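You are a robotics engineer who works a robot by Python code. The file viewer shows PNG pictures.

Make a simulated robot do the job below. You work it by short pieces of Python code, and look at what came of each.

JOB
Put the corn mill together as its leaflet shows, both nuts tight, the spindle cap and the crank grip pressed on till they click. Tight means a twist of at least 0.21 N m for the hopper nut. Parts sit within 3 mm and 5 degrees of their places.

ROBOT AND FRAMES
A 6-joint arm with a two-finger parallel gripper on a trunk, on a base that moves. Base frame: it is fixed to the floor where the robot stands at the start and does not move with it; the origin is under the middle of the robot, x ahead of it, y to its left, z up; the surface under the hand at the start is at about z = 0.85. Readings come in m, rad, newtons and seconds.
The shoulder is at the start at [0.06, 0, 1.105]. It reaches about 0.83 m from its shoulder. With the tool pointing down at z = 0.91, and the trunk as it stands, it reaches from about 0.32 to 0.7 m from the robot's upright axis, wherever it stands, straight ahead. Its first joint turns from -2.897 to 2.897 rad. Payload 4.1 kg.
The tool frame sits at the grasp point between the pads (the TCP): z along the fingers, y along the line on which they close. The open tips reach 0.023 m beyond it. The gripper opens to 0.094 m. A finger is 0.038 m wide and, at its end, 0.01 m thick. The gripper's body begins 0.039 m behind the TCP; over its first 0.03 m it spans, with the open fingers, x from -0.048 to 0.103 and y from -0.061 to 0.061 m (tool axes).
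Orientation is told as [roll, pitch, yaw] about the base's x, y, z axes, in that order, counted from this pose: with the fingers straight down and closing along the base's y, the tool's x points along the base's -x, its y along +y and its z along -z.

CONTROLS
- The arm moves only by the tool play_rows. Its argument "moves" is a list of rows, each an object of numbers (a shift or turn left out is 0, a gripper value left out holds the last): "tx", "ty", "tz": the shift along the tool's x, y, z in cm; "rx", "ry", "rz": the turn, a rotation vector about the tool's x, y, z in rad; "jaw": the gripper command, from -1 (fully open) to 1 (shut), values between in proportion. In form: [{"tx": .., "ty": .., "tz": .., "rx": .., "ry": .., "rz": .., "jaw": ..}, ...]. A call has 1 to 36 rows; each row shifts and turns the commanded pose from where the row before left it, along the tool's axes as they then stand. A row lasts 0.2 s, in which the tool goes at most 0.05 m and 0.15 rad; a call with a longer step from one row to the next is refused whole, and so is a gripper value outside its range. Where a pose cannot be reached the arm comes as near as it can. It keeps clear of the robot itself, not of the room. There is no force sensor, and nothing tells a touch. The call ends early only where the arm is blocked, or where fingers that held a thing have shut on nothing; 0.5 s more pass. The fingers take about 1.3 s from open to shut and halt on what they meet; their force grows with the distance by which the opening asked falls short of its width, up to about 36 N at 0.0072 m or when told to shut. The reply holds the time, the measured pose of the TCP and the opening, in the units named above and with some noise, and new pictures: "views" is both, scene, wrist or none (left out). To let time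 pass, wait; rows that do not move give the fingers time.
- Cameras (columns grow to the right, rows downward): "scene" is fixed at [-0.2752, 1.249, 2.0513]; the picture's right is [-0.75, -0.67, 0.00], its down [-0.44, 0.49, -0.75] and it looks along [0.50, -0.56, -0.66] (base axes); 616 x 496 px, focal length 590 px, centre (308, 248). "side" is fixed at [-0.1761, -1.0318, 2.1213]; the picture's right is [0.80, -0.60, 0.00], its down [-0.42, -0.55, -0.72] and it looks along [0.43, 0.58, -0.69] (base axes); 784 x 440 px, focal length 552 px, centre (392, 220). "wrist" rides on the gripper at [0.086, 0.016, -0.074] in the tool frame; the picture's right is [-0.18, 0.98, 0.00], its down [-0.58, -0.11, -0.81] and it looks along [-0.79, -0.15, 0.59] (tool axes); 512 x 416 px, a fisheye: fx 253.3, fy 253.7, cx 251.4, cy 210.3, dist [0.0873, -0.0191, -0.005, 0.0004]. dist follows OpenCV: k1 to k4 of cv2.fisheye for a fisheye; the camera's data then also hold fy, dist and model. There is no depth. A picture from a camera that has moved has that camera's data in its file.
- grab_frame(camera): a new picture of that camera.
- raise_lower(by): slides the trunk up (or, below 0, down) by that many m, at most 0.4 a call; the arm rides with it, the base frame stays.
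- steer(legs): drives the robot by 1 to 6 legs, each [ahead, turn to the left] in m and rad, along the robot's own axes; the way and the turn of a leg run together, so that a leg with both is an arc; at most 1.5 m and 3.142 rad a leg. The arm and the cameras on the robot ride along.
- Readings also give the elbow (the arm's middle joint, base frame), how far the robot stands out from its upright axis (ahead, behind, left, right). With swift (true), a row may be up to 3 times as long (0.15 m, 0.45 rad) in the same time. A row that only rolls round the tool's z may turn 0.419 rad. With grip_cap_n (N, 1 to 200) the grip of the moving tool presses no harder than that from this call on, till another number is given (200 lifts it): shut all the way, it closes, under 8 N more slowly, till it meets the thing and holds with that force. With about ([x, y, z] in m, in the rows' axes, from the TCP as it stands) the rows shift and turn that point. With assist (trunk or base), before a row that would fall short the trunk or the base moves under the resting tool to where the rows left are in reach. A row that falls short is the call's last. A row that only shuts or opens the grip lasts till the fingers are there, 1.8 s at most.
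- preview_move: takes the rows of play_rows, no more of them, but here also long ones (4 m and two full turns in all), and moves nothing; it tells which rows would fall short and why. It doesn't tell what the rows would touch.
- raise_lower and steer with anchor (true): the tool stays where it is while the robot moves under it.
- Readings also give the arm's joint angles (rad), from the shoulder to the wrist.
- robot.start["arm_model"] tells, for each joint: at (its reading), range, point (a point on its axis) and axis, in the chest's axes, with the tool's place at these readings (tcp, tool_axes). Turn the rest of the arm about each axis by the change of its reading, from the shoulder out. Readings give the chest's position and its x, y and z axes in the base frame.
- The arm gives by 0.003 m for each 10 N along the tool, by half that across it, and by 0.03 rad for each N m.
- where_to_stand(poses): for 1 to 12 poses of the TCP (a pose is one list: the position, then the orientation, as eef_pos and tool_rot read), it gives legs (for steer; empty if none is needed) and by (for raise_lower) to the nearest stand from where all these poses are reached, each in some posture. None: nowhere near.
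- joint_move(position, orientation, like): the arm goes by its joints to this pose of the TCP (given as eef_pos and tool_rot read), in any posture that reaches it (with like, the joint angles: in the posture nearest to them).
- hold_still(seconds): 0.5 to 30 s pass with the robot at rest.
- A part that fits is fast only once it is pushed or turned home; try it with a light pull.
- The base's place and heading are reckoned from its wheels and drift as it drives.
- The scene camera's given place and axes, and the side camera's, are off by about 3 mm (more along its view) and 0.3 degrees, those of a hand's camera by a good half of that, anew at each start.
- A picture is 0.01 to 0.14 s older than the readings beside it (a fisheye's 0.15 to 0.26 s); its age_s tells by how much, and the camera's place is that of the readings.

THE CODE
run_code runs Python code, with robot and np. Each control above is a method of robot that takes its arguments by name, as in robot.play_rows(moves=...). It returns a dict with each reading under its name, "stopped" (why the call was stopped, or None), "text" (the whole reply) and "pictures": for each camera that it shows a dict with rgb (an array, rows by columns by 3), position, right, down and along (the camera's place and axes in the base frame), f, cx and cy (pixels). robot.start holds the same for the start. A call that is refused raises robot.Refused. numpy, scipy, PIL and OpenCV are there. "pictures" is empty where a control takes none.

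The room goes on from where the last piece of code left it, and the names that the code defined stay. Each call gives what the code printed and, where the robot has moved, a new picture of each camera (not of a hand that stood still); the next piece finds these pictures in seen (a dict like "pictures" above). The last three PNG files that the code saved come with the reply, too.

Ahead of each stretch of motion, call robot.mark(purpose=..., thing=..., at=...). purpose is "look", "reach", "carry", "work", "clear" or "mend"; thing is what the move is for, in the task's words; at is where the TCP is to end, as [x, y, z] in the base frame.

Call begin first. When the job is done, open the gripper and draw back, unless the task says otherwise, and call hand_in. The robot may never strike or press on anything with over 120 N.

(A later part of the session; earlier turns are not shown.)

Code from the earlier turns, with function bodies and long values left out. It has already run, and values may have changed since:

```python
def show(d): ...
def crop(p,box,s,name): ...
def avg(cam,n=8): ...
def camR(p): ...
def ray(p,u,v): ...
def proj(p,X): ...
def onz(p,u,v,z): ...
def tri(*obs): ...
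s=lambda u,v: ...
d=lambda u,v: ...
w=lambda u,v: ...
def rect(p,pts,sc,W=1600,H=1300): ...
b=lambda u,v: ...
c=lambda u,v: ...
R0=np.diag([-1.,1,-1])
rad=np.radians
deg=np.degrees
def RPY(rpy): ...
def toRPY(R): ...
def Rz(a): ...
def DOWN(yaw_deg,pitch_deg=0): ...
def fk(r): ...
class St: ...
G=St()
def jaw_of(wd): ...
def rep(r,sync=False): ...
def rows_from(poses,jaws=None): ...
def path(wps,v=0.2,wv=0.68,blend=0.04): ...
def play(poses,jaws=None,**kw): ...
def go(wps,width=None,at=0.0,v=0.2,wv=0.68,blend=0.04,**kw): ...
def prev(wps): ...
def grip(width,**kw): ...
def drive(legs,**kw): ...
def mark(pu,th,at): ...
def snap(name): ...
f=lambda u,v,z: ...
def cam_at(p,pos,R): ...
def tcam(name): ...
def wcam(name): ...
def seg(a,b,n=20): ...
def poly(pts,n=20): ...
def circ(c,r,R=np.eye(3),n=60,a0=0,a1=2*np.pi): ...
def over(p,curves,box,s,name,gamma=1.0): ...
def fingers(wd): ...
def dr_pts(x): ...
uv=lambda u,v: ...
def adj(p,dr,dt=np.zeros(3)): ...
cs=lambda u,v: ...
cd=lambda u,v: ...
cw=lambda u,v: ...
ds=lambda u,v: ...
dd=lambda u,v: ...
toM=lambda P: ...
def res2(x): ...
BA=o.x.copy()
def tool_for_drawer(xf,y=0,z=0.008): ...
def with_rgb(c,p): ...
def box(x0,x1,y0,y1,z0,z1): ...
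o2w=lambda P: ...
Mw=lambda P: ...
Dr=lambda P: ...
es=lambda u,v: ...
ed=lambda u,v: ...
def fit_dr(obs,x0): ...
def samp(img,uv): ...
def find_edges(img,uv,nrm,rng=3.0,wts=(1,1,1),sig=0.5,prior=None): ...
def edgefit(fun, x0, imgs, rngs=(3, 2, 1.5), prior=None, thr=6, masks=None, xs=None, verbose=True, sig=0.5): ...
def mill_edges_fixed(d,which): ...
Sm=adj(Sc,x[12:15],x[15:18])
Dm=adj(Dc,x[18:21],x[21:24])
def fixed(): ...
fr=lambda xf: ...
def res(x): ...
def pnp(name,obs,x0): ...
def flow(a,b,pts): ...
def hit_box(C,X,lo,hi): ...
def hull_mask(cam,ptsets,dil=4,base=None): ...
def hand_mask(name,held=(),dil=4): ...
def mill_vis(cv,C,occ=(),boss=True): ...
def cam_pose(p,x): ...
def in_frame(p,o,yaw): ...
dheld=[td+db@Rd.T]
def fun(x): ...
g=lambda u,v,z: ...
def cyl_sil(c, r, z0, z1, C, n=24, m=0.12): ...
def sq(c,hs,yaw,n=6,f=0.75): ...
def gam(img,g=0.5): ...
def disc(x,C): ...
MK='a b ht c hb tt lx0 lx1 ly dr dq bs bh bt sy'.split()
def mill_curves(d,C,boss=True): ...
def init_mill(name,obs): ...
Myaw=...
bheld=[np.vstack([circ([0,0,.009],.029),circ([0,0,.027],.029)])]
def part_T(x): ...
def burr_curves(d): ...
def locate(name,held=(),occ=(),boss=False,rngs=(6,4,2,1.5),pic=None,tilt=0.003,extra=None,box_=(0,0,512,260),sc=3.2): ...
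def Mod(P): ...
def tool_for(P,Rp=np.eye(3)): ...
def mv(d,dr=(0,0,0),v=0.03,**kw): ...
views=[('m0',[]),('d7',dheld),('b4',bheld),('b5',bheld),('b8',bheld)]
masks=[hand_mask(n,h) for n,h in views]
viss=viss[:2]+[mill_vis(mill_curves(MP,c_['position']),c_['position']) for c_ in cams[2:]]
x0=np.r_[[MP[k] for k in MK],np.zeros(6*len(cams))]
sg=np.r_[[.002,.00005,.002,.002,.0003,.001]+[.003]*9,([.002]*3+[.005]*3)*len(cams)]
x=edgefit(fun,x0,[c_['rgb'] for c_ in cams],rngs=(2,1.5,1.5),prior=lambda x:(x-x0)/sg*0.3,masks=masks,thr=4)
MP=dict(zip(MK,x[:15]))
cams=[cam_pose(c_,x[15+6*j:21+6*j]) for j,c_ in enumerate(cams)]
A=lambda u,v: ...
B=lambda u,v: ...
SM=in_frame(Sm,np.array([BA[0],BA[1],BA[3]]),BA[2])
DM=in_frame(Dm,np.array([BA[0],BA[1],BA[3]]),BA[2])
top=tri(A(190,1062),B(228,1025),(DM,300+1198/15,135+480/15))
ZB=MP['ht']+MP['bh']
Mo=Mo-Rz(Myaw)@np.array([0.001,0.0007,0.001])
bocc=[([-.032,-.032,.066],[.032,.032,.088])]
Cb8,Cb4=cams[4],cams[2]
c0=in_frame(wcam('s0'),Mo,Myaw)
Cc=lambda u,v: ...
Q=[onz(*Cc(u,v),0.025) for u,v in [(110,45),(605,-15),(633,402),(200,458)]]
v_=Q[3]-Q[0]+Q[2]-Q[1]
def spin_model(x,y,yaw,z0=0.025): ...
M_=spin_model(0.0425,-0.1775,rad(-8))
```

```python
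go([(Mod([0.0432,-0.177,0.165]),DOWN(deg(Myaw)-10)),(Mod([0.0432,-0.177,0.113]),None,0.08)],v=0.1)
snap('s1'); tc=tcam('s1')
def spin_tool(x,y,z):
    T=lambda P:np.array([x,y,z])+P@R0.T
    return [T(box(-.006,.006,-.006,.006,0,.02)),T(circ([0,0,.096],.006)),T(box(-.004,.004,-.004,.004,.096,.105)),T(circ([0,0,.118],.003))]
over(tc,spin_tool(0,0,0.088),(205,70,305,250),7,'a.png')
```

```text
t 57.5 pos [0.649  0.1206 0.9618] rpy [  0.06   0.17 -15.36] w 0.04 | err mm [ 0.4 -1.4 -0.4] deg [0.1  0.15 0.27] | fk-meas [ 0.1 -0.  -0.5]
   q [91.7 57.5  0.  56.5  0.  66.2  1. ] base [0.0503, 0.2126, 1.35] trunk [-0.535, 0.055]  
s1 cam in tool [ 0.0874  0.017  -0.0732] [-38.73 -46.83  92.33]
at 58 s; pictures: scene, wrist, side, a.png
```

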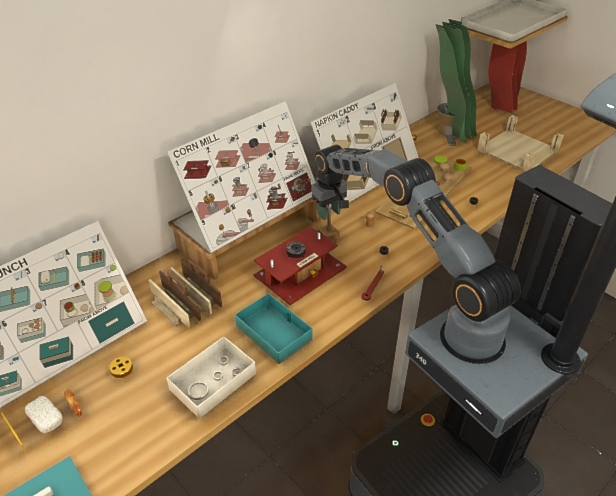

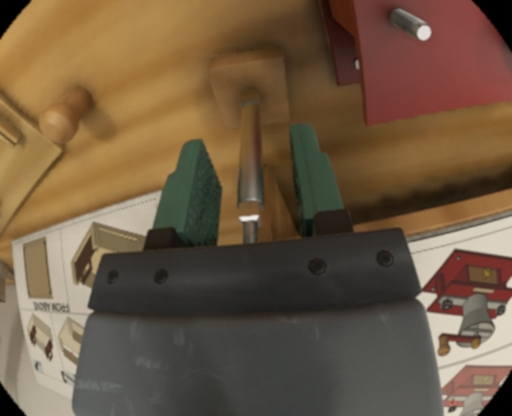

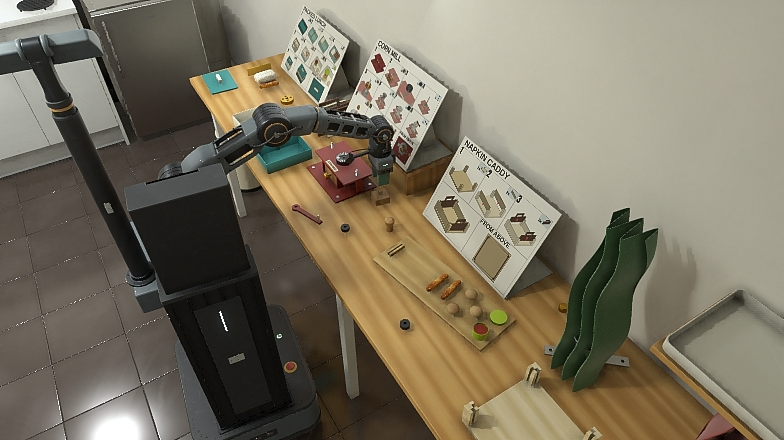

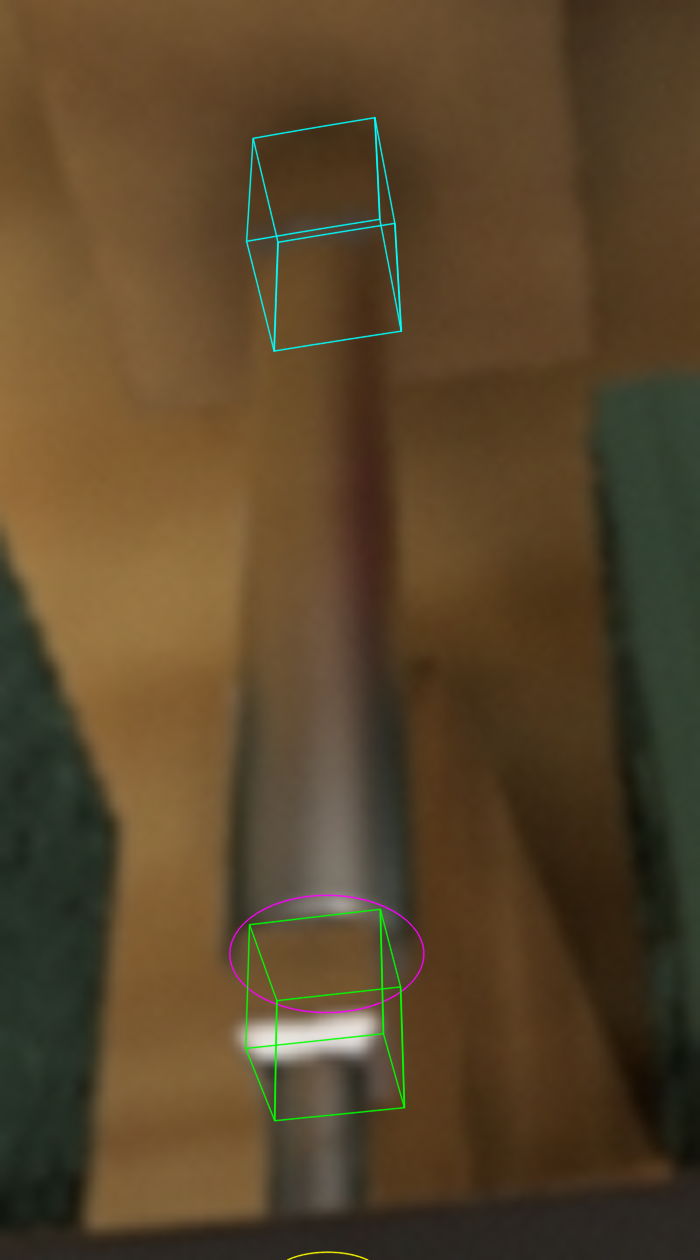

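```python
grip(0); snap('s2')
mark('carry','spindle',Mod([0,0,0.171]))
go([(G.p+[0,0,0.035],None,0.05),(Mod([0.04,-0.17,0.222]),None,0.15),(Mod([0,0,0.222]),DOWN(deg(Myaw))),(Mod([0,0,0.204]),None,0.06)],v=0.18,blend=0.03)
snap('s3'); sheld=[box(-.008,.008,-.008,.008,-.03,.115)]
pt,Rt=locate('s3',sheld,occ=bocc,pic='a.png')
over(tcam('s3'),spin_tool(0,0,0.088),(205,50,305,250),7,'b.png')
over(tcam('s3'),[],(222,52,282,122),18,'c.png',0.7)
```

```text
t 58.5 pos [0.6491 0.1205 0.9618] rpy [  0.06   0.17 -15.36] w 0.0115 | err mm [ 0.5 -1.5 -0.4] deg [0.1  0.15 0.27] | fk-meas [-0.   0.1 -0.5]
   q [91.7 57.5  0.  56.5  0.  66.2  1. ] base [0.0503, 0.2126, 1.35] trunk [-0.535, 0.055]  
s2 cam in tool [ 0.0873  0.017  -0.0732] [-38.74 -46.84  92.32]
t 61.8 pos [0.624  0.3003 1.0524] rpy [-0.23  0.11 -5.61] w 0.0114 | err mm [ 1.  -2.1 -0.8] deg [-0.22  0.14  0.01] | fk-meas [-0.9  1.3 -0.1]
   q [74.1 41.3  0.  69.6 -0.2 69.2  8.9] base [0.0503, 0.2126, 1.35] trunk [-0.535, 0.055]  
s3 cam in tool [ 0.0882  0.0176 -0.0729] [-38.78 -46.78  92.35]
n [161] rms 0.18
s3 tool in mill [ -1.11  -0.04 203.06] [-0.34  0.03  0.04] | seen-cmd [-1.11 -0.04 -0.94] [-0.34  0.03  0.04] | seen-read [-2.32  1.97 -0.1 ] [-0.11 -0.08  0.03]
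at 62 s; pictures: scene, wrist, side, a.png, b.png, c.png
```

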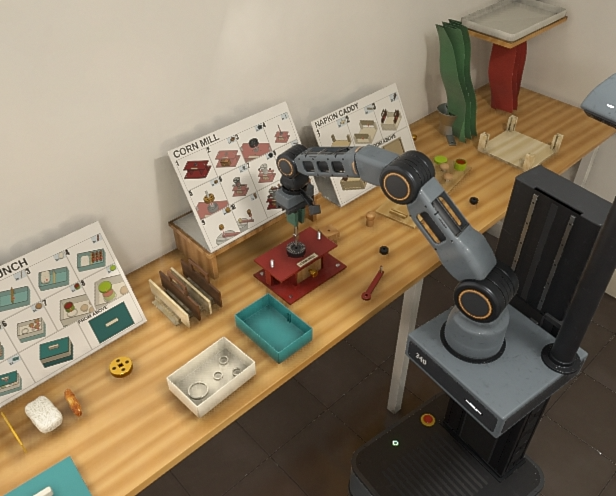

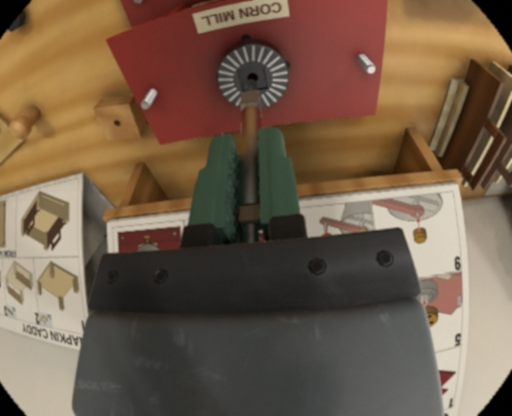

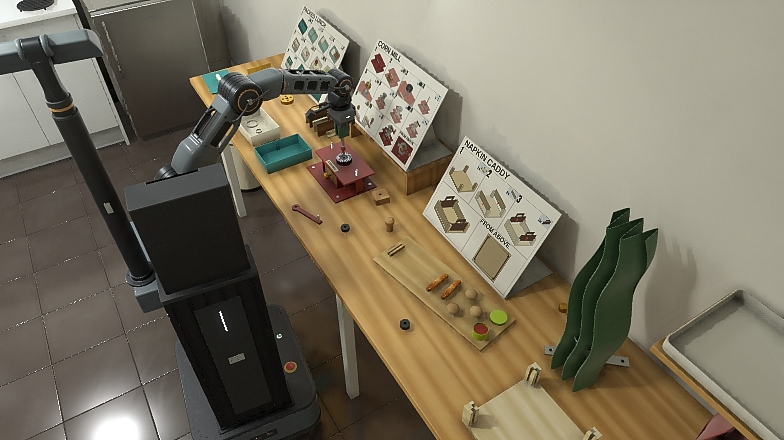

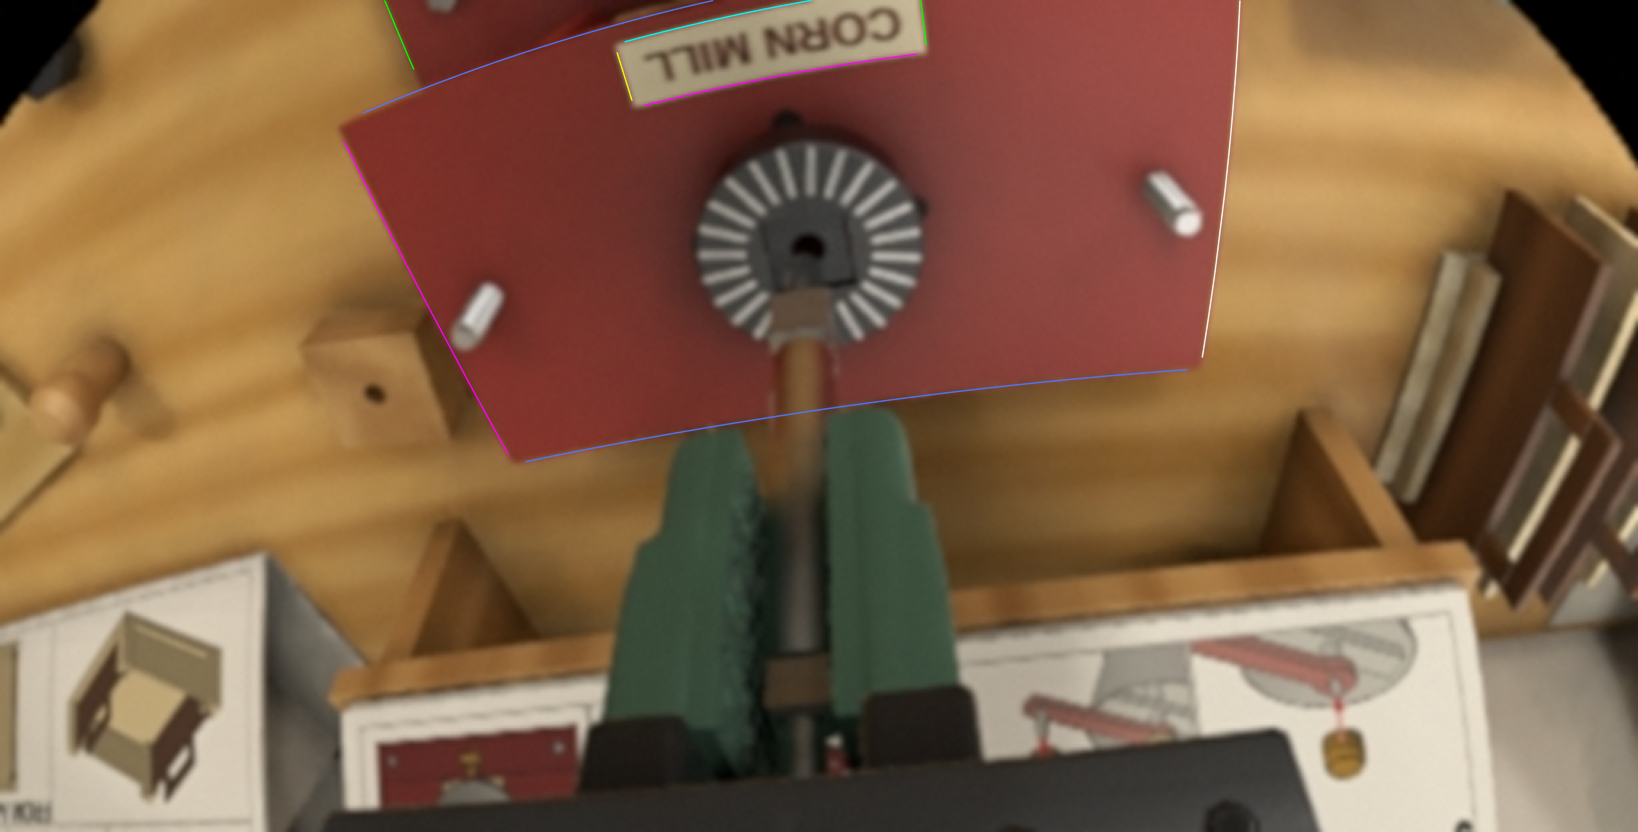

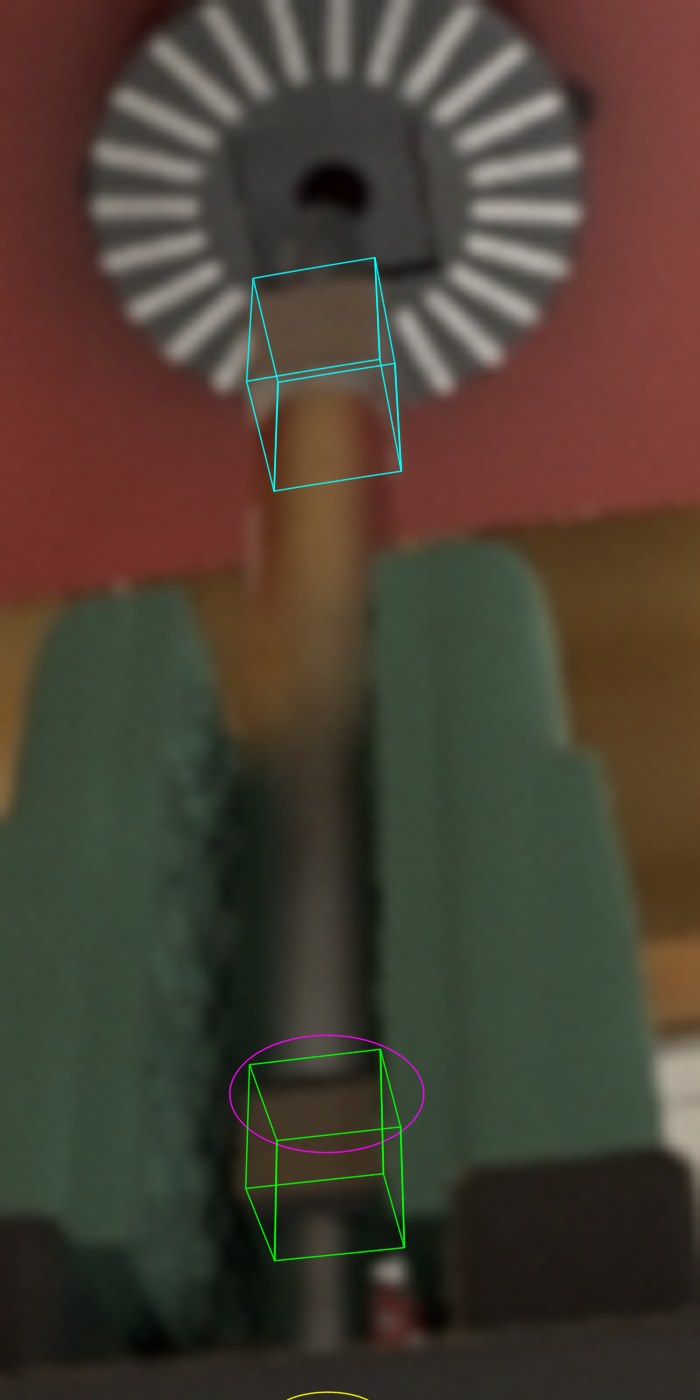

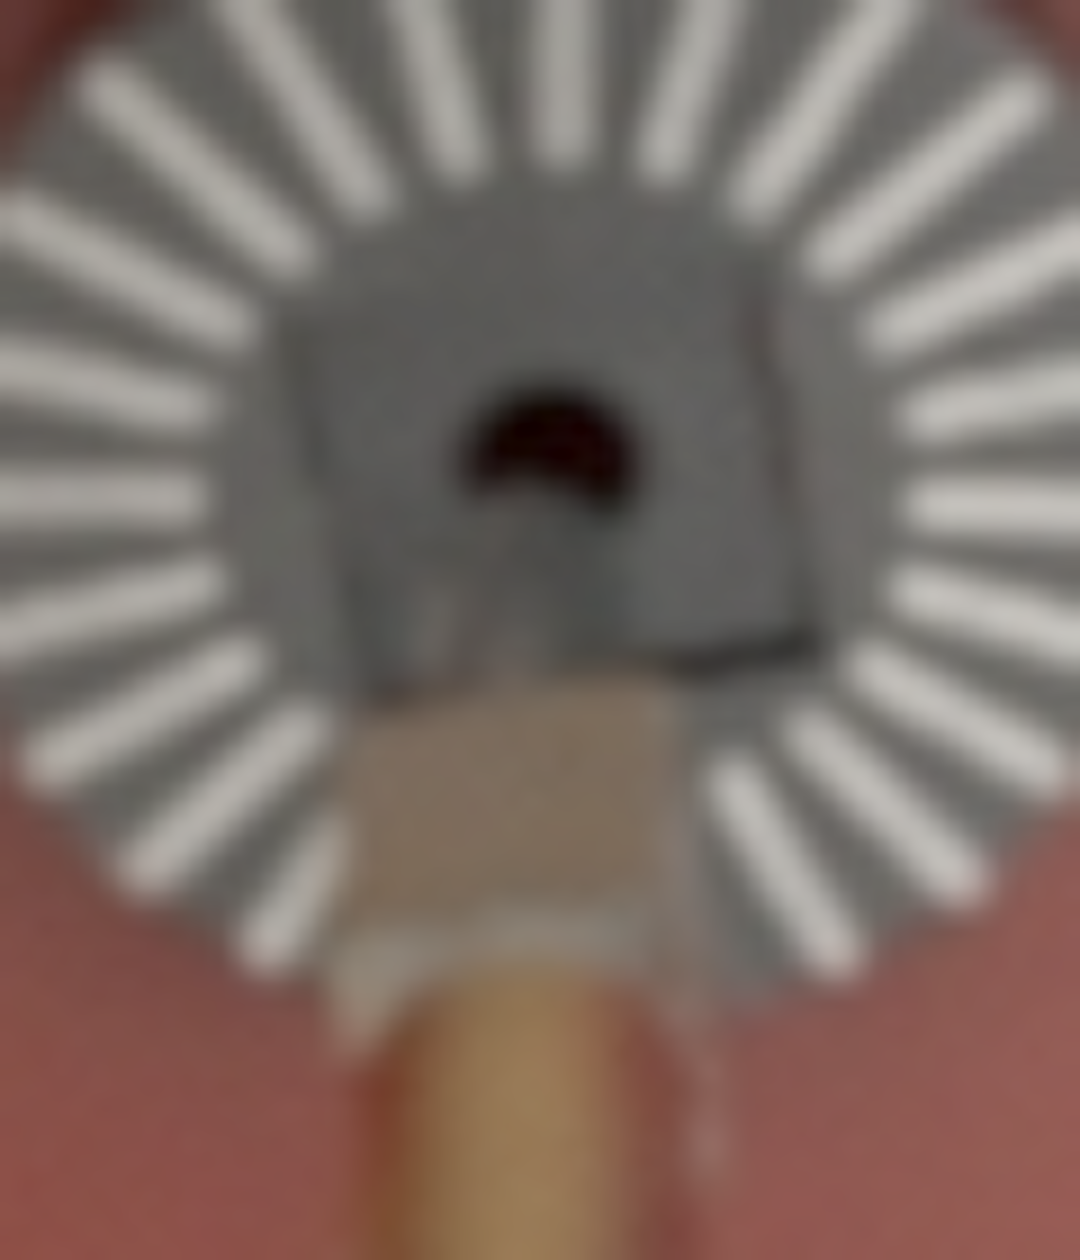

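```python
c_=G.V['s3']['mcam']; g=lambda u,v,z:onz(c_,222+u/18,52+v/18,z)*1e3
print('hole',g(550,468,ZB),g(550,383,ZB),g(458,470,ZB),g(642,465,ZB))
zc=pt[2]-0.087
for z in (zc-.001,zc+.001): print('collar bottom',z,g(350,715,z),g(672,668,z),'top',g(330,948,z+.019),g(668,895,z+.019))
for L_ in (.016,.02,.024): print('pin near edge',L_,g(530,488,zc-L_))
print('pin sides',g(412,620,zc-.015),g(630,620,zc-.015))
g2=lambda u,v,z:onz(c_,205+u/7,50+v/7,z)*1e3
print('top sq',g2(236,1205,zc+.105),g2(378,1190,zc+.105))
def fixedM():
    return with_rgb(SM,robot.grab_frame(camera='scene')['pictures']['scene']),with_rgb(DM,robot.grab_frame(camera='side')['pictures']['side'])
S_,D_=fixedM(); ax=[seg([0,0,ZB],[0,0,0.2]),circ([0,0,ZB],.0042),circ([0,0,zc-.02],.004)]
over(S_,ax,(280,212,312,262),26,'a.png'); over(D_,ax,(328,125,360,170),28,'b.png')
```

```text
hole [ 0.245  -0.1062 82.6629] [-3.7693  0.6349 82.6629] [-0.4013 -4.0976 82.6629] [ 0.8205  3.8948 82.6629]
collar bottom 0.11506267031602799 [ -5.6178  -6.6986 115.0627] [ -5.3603   5.6615 115.0627] top [ -6.3995  -6.5836 134.0627] [ -6.3401   5.3372 134.0627]
collar bottom 0.11706267031602799 [ -6.6238  -6.4141 117.0627] [ -6.3694   5.7933 117.0627] top [ -7.5283  -6.2629 136.0627] [ -7.4697   5.4911 136.0627]
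pin near edge 0.016 [ -6.8482   0.4164 100.0627]
pin near edge 0.02 [-5.0345  0.0565 96.0627]
pin near edge 0.024 [-3.2209 -0.3034 92.0627]
pin sides [ -2.3781  -5.3001 101.0627] [ -0.7621   3.4193 101.0627]
top sq [ -4.9459  -4.5154 221.0627] [ -5.026    3.7217 221.0627]
at 62 s; pictures: a.png, b.png
```

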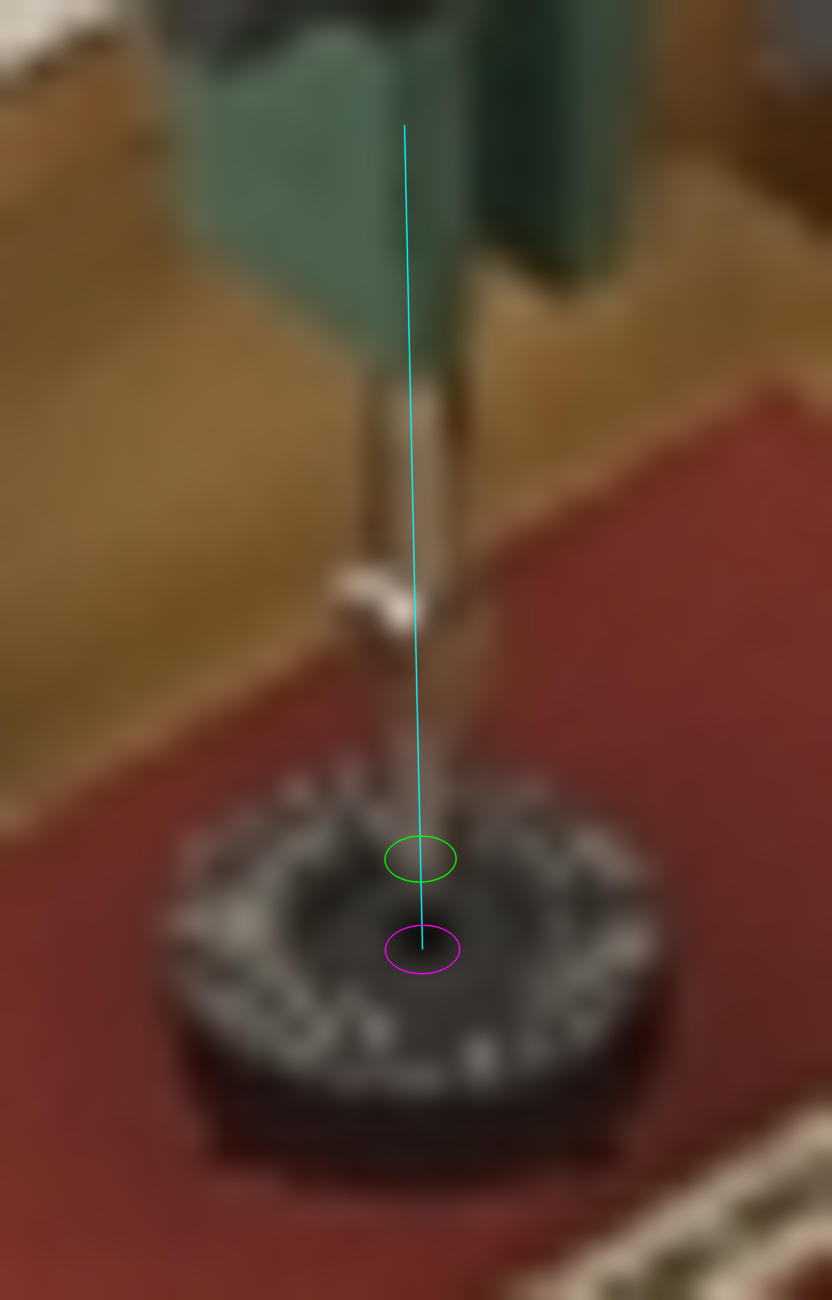

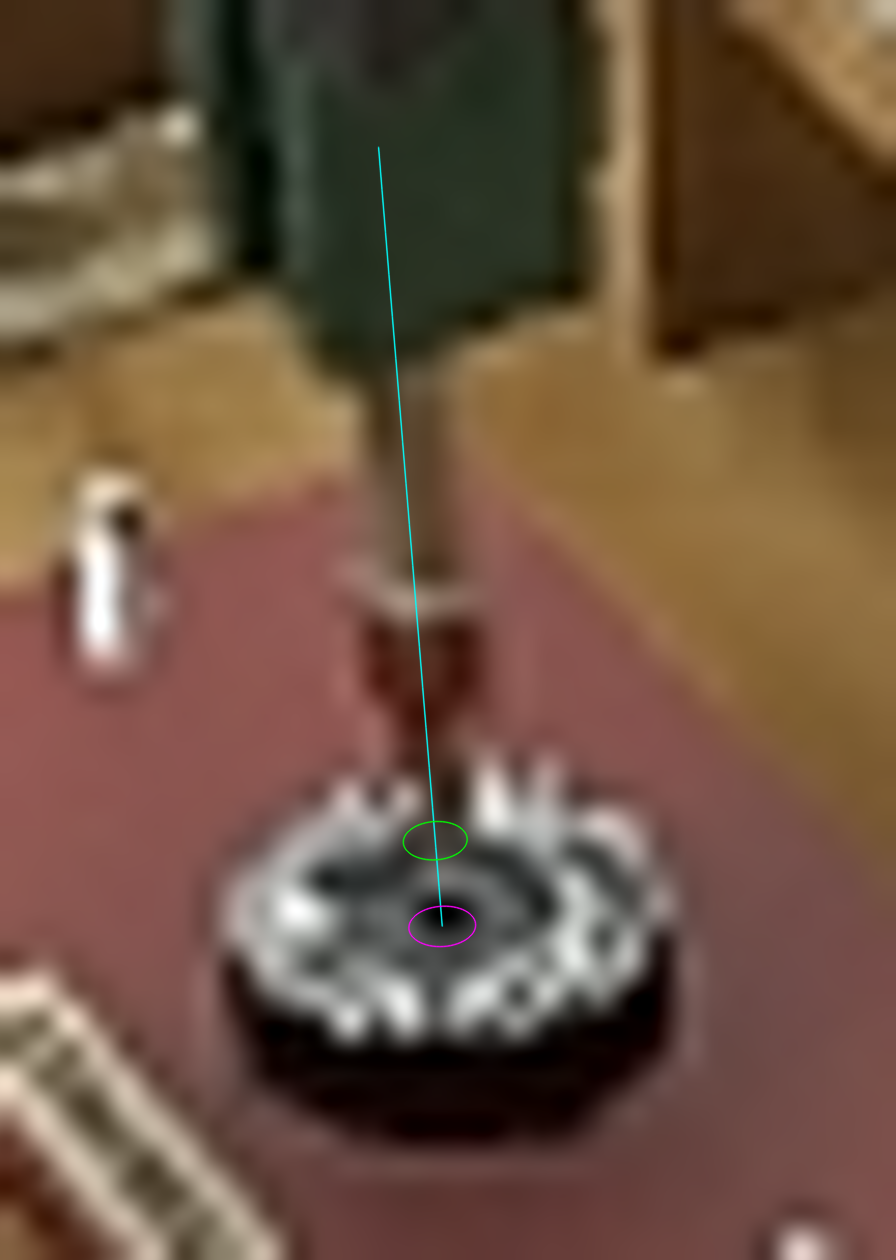

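```python
mv([0.7,0.2,-10.5],(0.15,0,0))
snap('s4'); pt,Rt=locate('s4',sheld,occ=bocc)
c_=G.V['s4']['mcam']; zc=pt[2]-0.087
print('collar bottom',g(350,715,zc),g(672,668,zc),'pin near edge',g(530,488,zc-.021))
over(c_,[],(232,62,272,102),26,'a.png',0.6); over(c_,[circ([0.0003,-0.0001,ZB],.0041)],(232,62,272,102),26,'b.png',0.6)
```

```text
t 62.9 pos [0.6244 0.301  1.0426] rpy [-0.23  0.   -5.61] w 0.0114 | err mm [ 0.7 -1.5 -0.1] deg [-0.38  0.04  0.01] | fk-meas [-0.2  0.7  0.8]
   q [74.1 42.   0.  70.  -0.2 68.   8.9] base [0.0503, 0.2126, 1.35] trunk [-0.535, 0.055]  
s4 cam in tool [ 0.0869  0.0173 -0.0738] [-38.88 -46.63  92.36]
n [165] rms 0.19
s4 tool in mill [  0.03   0.38 193.09] [-0.34 -0.02  0.04] | seen-cmd [-0.67  0.18 -0.41] [-0.49 -0.02  0.04] | seen-read [-1.51  1.65 -0.28] [-0.11 -0.02  0.02]
collar bottom [ -4.9068  -6.1328 106.0868] [ -4.6493   6.1505 106.0868] pin near edge [-3.3469  0.3913 85.0868]
at 63 s; pictures: scene, wrist, side, a.png, b.png
```

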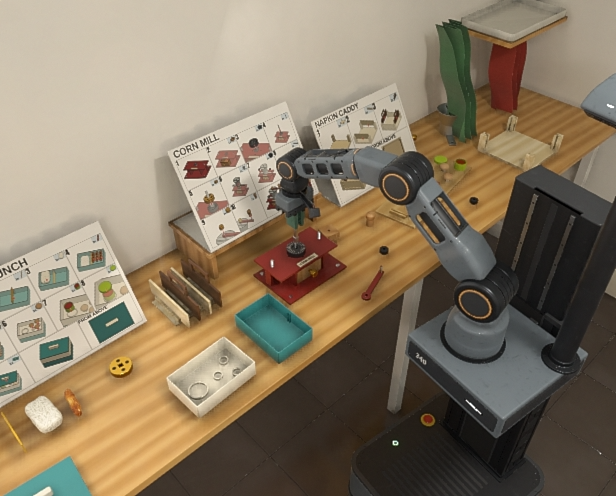

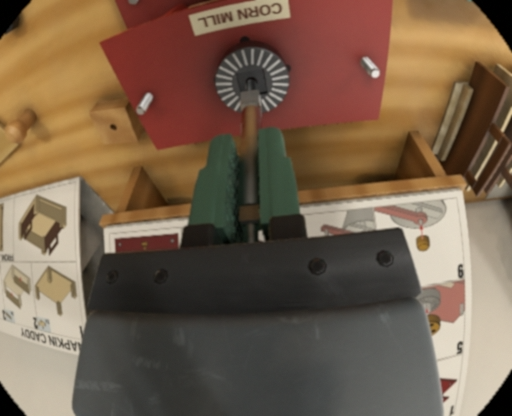

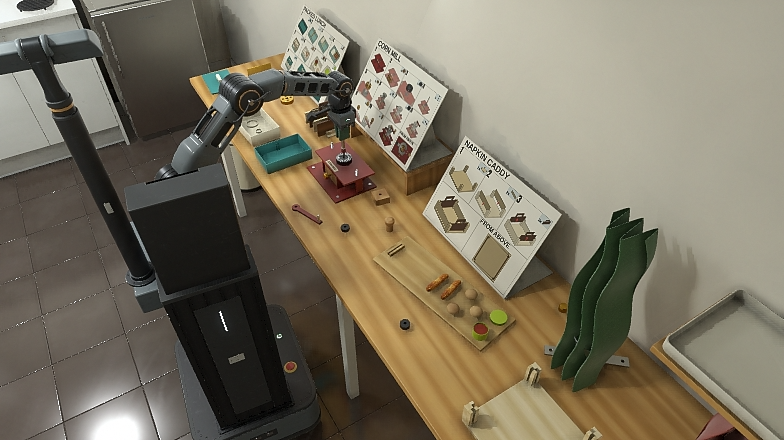

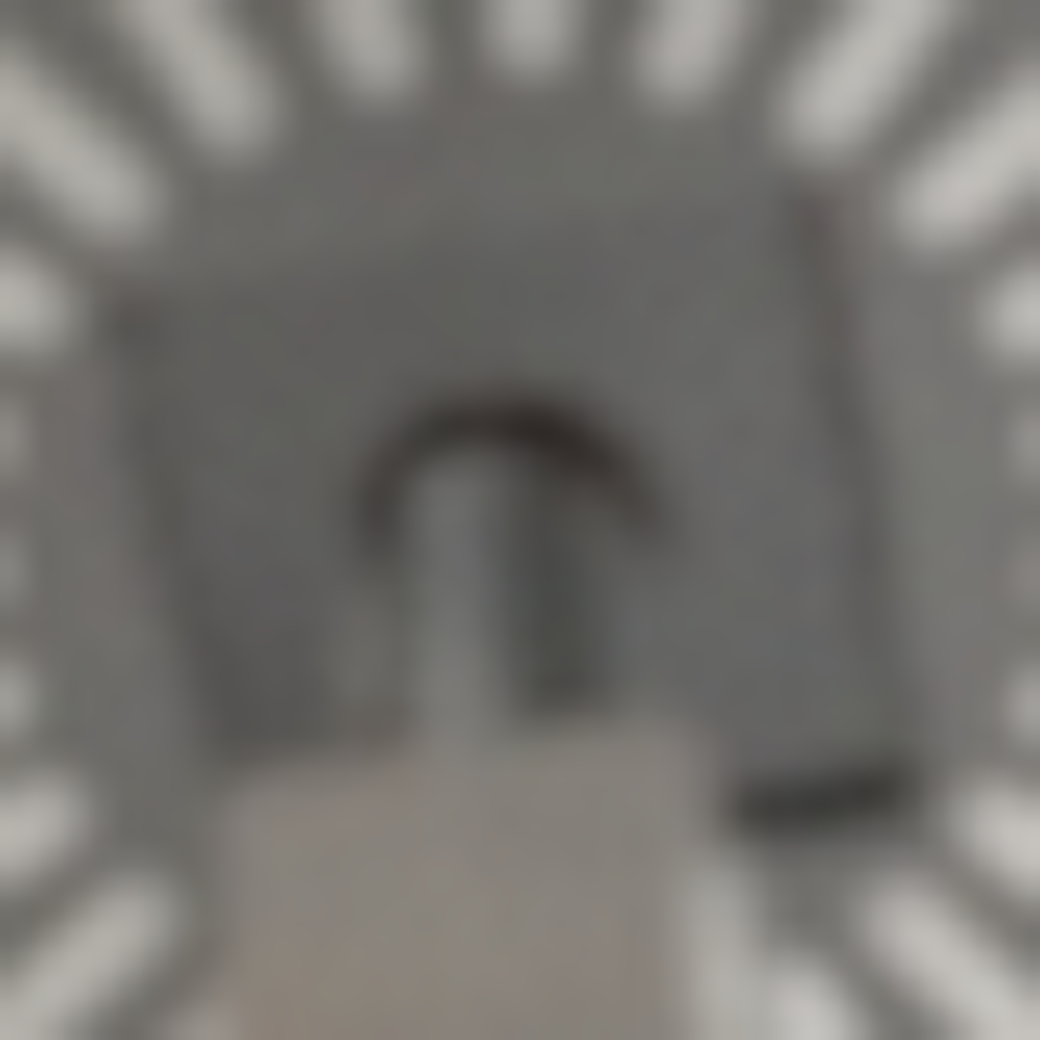

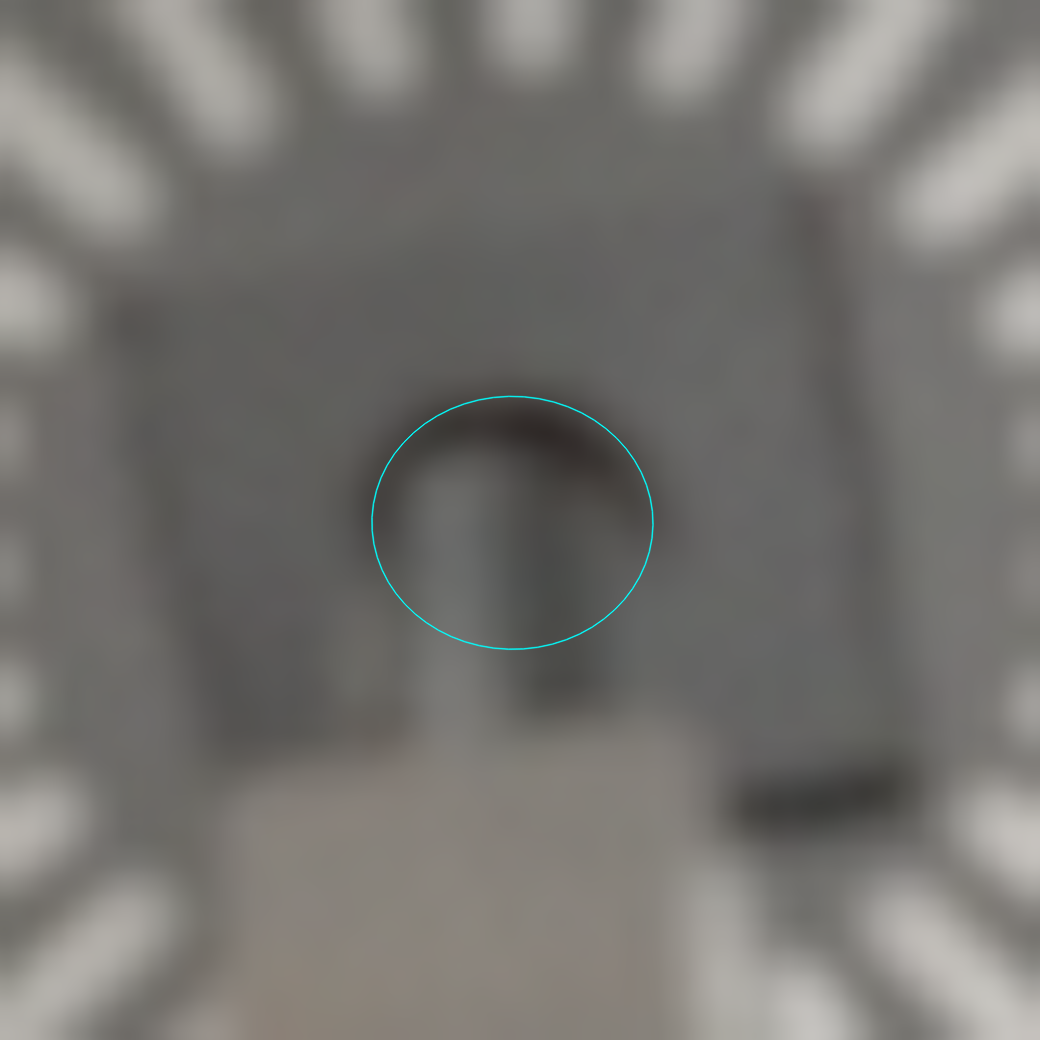

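```python
def steps(ds,**kw):
    Rm=Rz(Myaw); p0=G.p.copy(); return play([(p0+Rm@np.array(d)*1e-3,G.R) for d in ds],**kw)
steps([[-0.35,0,-0.8],[-0.4,0,-2],[-0.4,0,-3.5],[-0.4,0,-5.2],[-0.4,0,-7]])
snap('s5'); pt,Rt=locate('s5',sheld,occ=bocc); print(flow('s4','s5',[(250,104),(250,212)]))
over(G.V['s5']['mcam'],[],(232,62,272,102),20,'a.png',0.6)
```

```text
t 64.3 pos [0.6226 0.3015 1.0344] rpy [ 0.23 -0.17 -5.73] w 0.0114 | err mm [-0.7 -1.1 -1.3] deg [ 0.06 -0.18 -0.1 ] | fk-meas [1.  0.1 0. ]
   q [74.2 42.3  0.  71.1  0.2 66.4  8.6] base [0.0503, 0.2126, 1.35] trunk [-0.535, 0.055]  
s5 cam in tool [ 0.0865  0.0169 -0.0739] [-38.82 -46.75  92.21]
n [168] rms 0.2
s5 tool in mill [ -0.29   0.17 185.98] [ 0.03 -0.1   0.1 ] | seen-cmd [-0.59 -0.03 -0.52] [-0.12 -0.1   0.1 ] | seen-read [0.   1.12 0.82] [-0.2   0.07  0.2 ]
[[ 1.3469  0.5346]
 [ 0.065  -0.1245]]
at 64 s; pictures: scene, wrist, side, a.png
```

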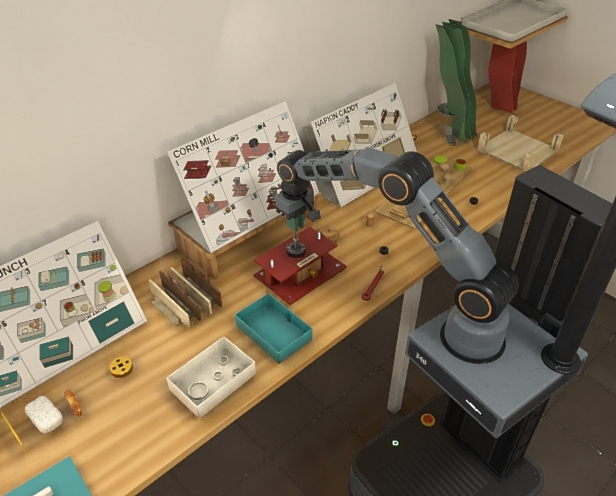

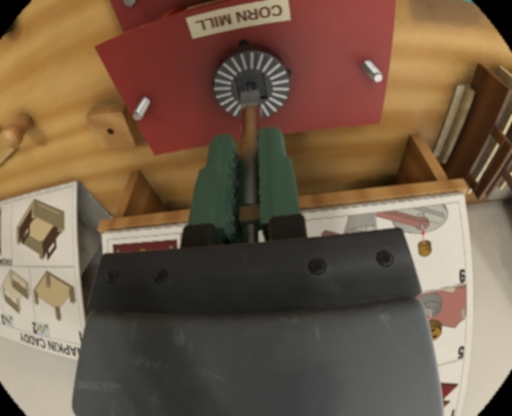

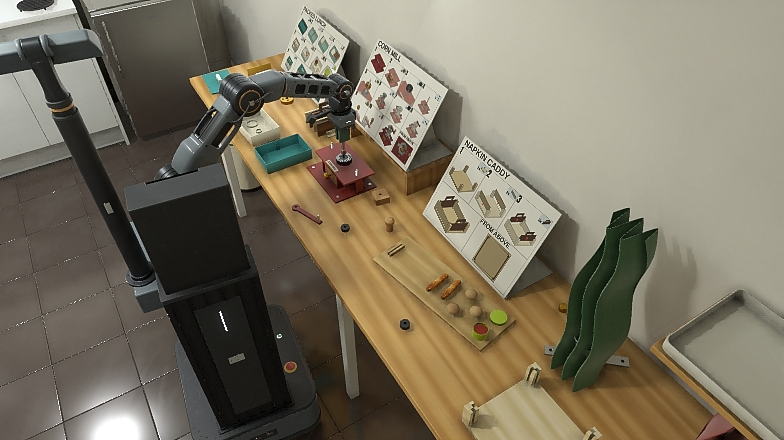

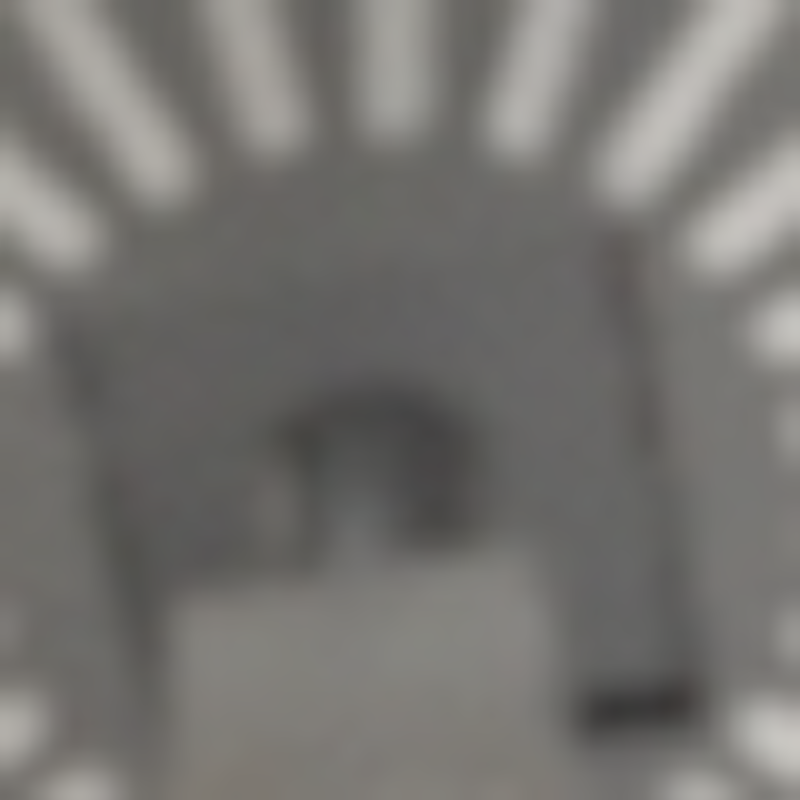

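```python
mv([0,0,-17.5],v=0.03)
snap('s6'); pt,Rt=locate('s6',sheld,occ=bocc); print(flow('s4','s6',[(250,212)]))
over(G.V['s6']['mcam'],[],(212,52,292,132),12,'a.png',0.6)
```

```text
t 65.5 pos [0.623  0.3012 1.0185] rpy [ 0.23 -0.06 -5.73] w 0.0114 | err mm [-0.3 -1.4  0.3] deg [ 0.07 -0.06 -0.1 ] | fk-meas [0.6 0.1 0.2]
   q [74.2 43.4  0.  72.   0.1 64.4  8.7] base [0.0503, 0.2126, 1.35] trunk [-0.535, 0.055]  
s6 cam in tool [ 0.0855  0.0181 -0.0736] [-38.89 -46.8   92.12]
n [178] rms 0.21
s6 tool in mill [ -0.28   0.4  169.89] [-0.04 -0.13  0.06] | seen-cmd [-0.58  0.2   0.89] [-0.19 -0.13  0.06] | seen-read [-0.42  1.61  0.62] [-0.27 -0.08  0.16]
[[-0.2691 -0.0538]]
at 66 s; pictures: scene, wrist, side, a.png
```

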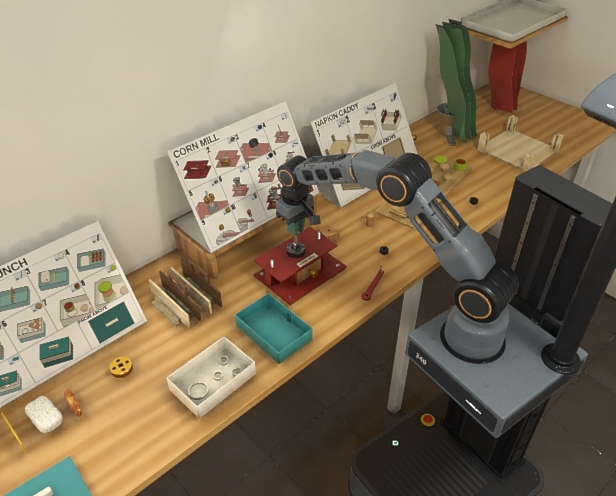

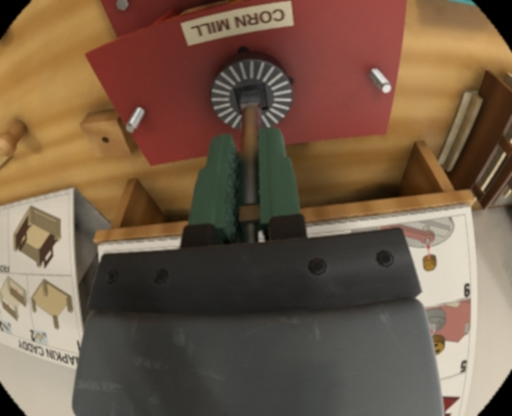

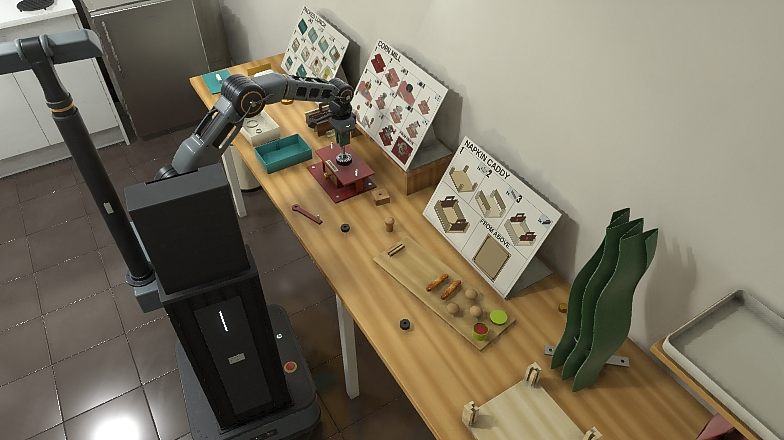

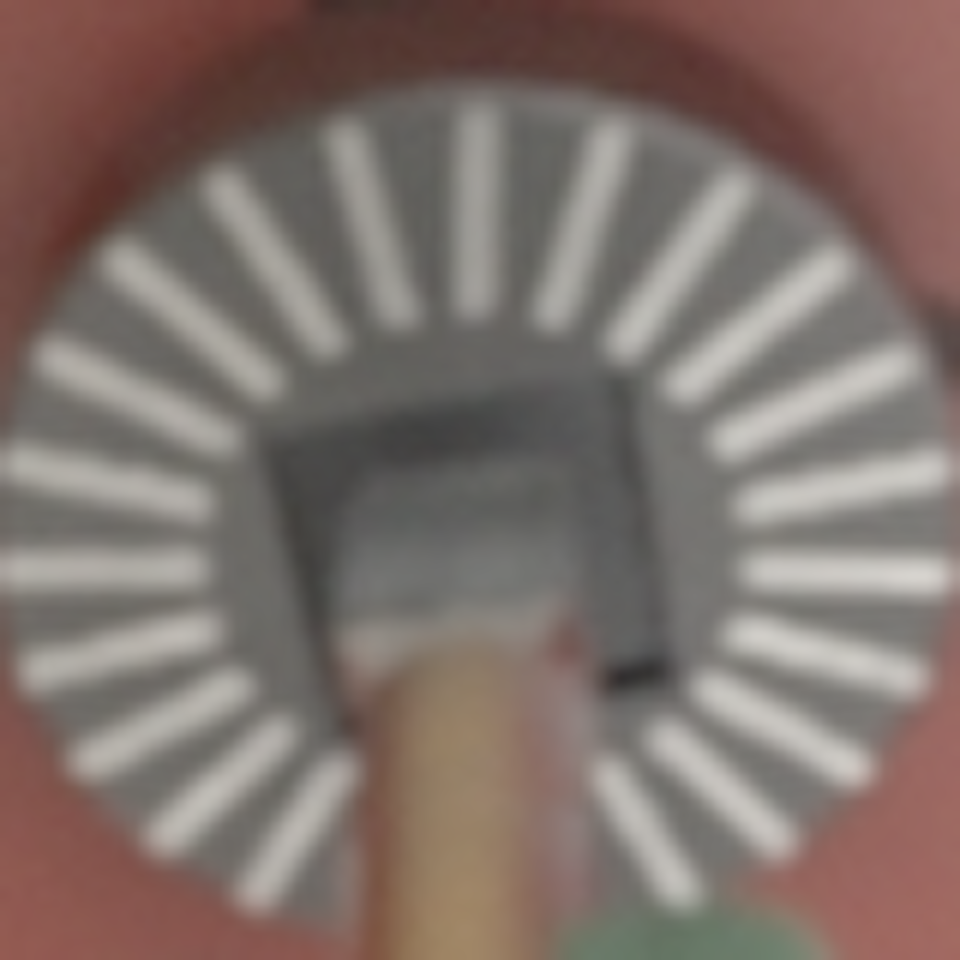

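```python
mark('clear','spindle',Mod([-0.01,0.03,0.25]))
play([(G.p+[0,0,0.001],G.R)],[jaw_of(0.08)])
snap('s7')
go([(Mod([0,0,0.24]),None,0.12),(Mod([-0.04,0.10,0.24]),None)],v=0.2,blend=0.03)
snap('s8')
socc=bocc+[([-.009,-.009,.08],[.009,.009,.205])]
locate('s7',occ=socc); locate('s8',occ=socc,pic='b.png')
mark('reach','upper burr',[0.698,0.87,0.877])
drive([[0.40,0]])
p=snap('u0'); crop(p,(0,0,512,260),3.2,'a.png')
```

```text
t 66.9 pos [0.6233 0.3011 1.0182] rpy [ 0.11 -0.06 -5.73] w 0.0799 | err mm [-0.  -1.5 -1. ] deg [-0.04 -0.05 -0.1 ] | fk-meas [ 0.5  0.3 -0.1]
   q [74.2 43.5  0.  71.9  0.1 64.5  8.6] base [0.0503, 0.2126, 1.35] trunk [-0.535, 0.055]  
s7 cam in tool [ 0.0854  0.018  -0.0736] [-38.9  -46.69  92.18]
t 68.9 pos [0.5928 0.4038 1.0887] rpy [ 0.11 -0.23 -5.79] w 0.0799 | err mm [-0.2 -2.1 -0.5] deg [-0.06 -0.22 -0.16] | fk-meas [ 0.1  1.2 -0.6]
   q [63.1 36.4  0.  71.7  0.  71.8 19.9] base [0.0503, 0.2126, 1.35] trunk [-0.535, 0.055]  
s8 cam in tool [ 0.0878  0.0189 -0.0738] [-38.71 -46.66  92.29]
n [167] rms 0.21
s7 tool in mill [  0.09   0.23 168.05] [-0.03 -0.07  0.07] | seen-cmd [-0.21  0.03 -1.95] [-0.18 -0.07  0.07] | seen-read [-0.36  1.51 -0.92] [-0.14 -0.01  0.17]
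n [254] rms 0.28
s8 tool in mill [-40.27  97.58 238.89] [-0.12 -0.08 -0.07] | seen-cmd [-0.27 -2.42 -1.11] [-0.27 -0.08 -0.07] | seen-read [-0.29 -0.36 -0.57] [-0.24  0.14  0.09]
t 71.5 pos [0.6809 0.7879 1.0887] rpy [ 0.11 -0.11 -5.67] w 0.0799 | err mm [0. 0. 0.] deg [0. 0. 0.] | fk-meas [ 0.2 -0.8  0.7]
   q [63.2 36.4  0.  71.6  0.1 71.9 19.7] base [0.1399, 0.5947, 1.353] trunk [-0.535, 0.055]  
u0 cam in tool [ 0.0873  0.0184 -0.0733] [-38.81 -46.62  92.21]
at 72 s; pictures: scene, wrist, side, b.png, a.png
```

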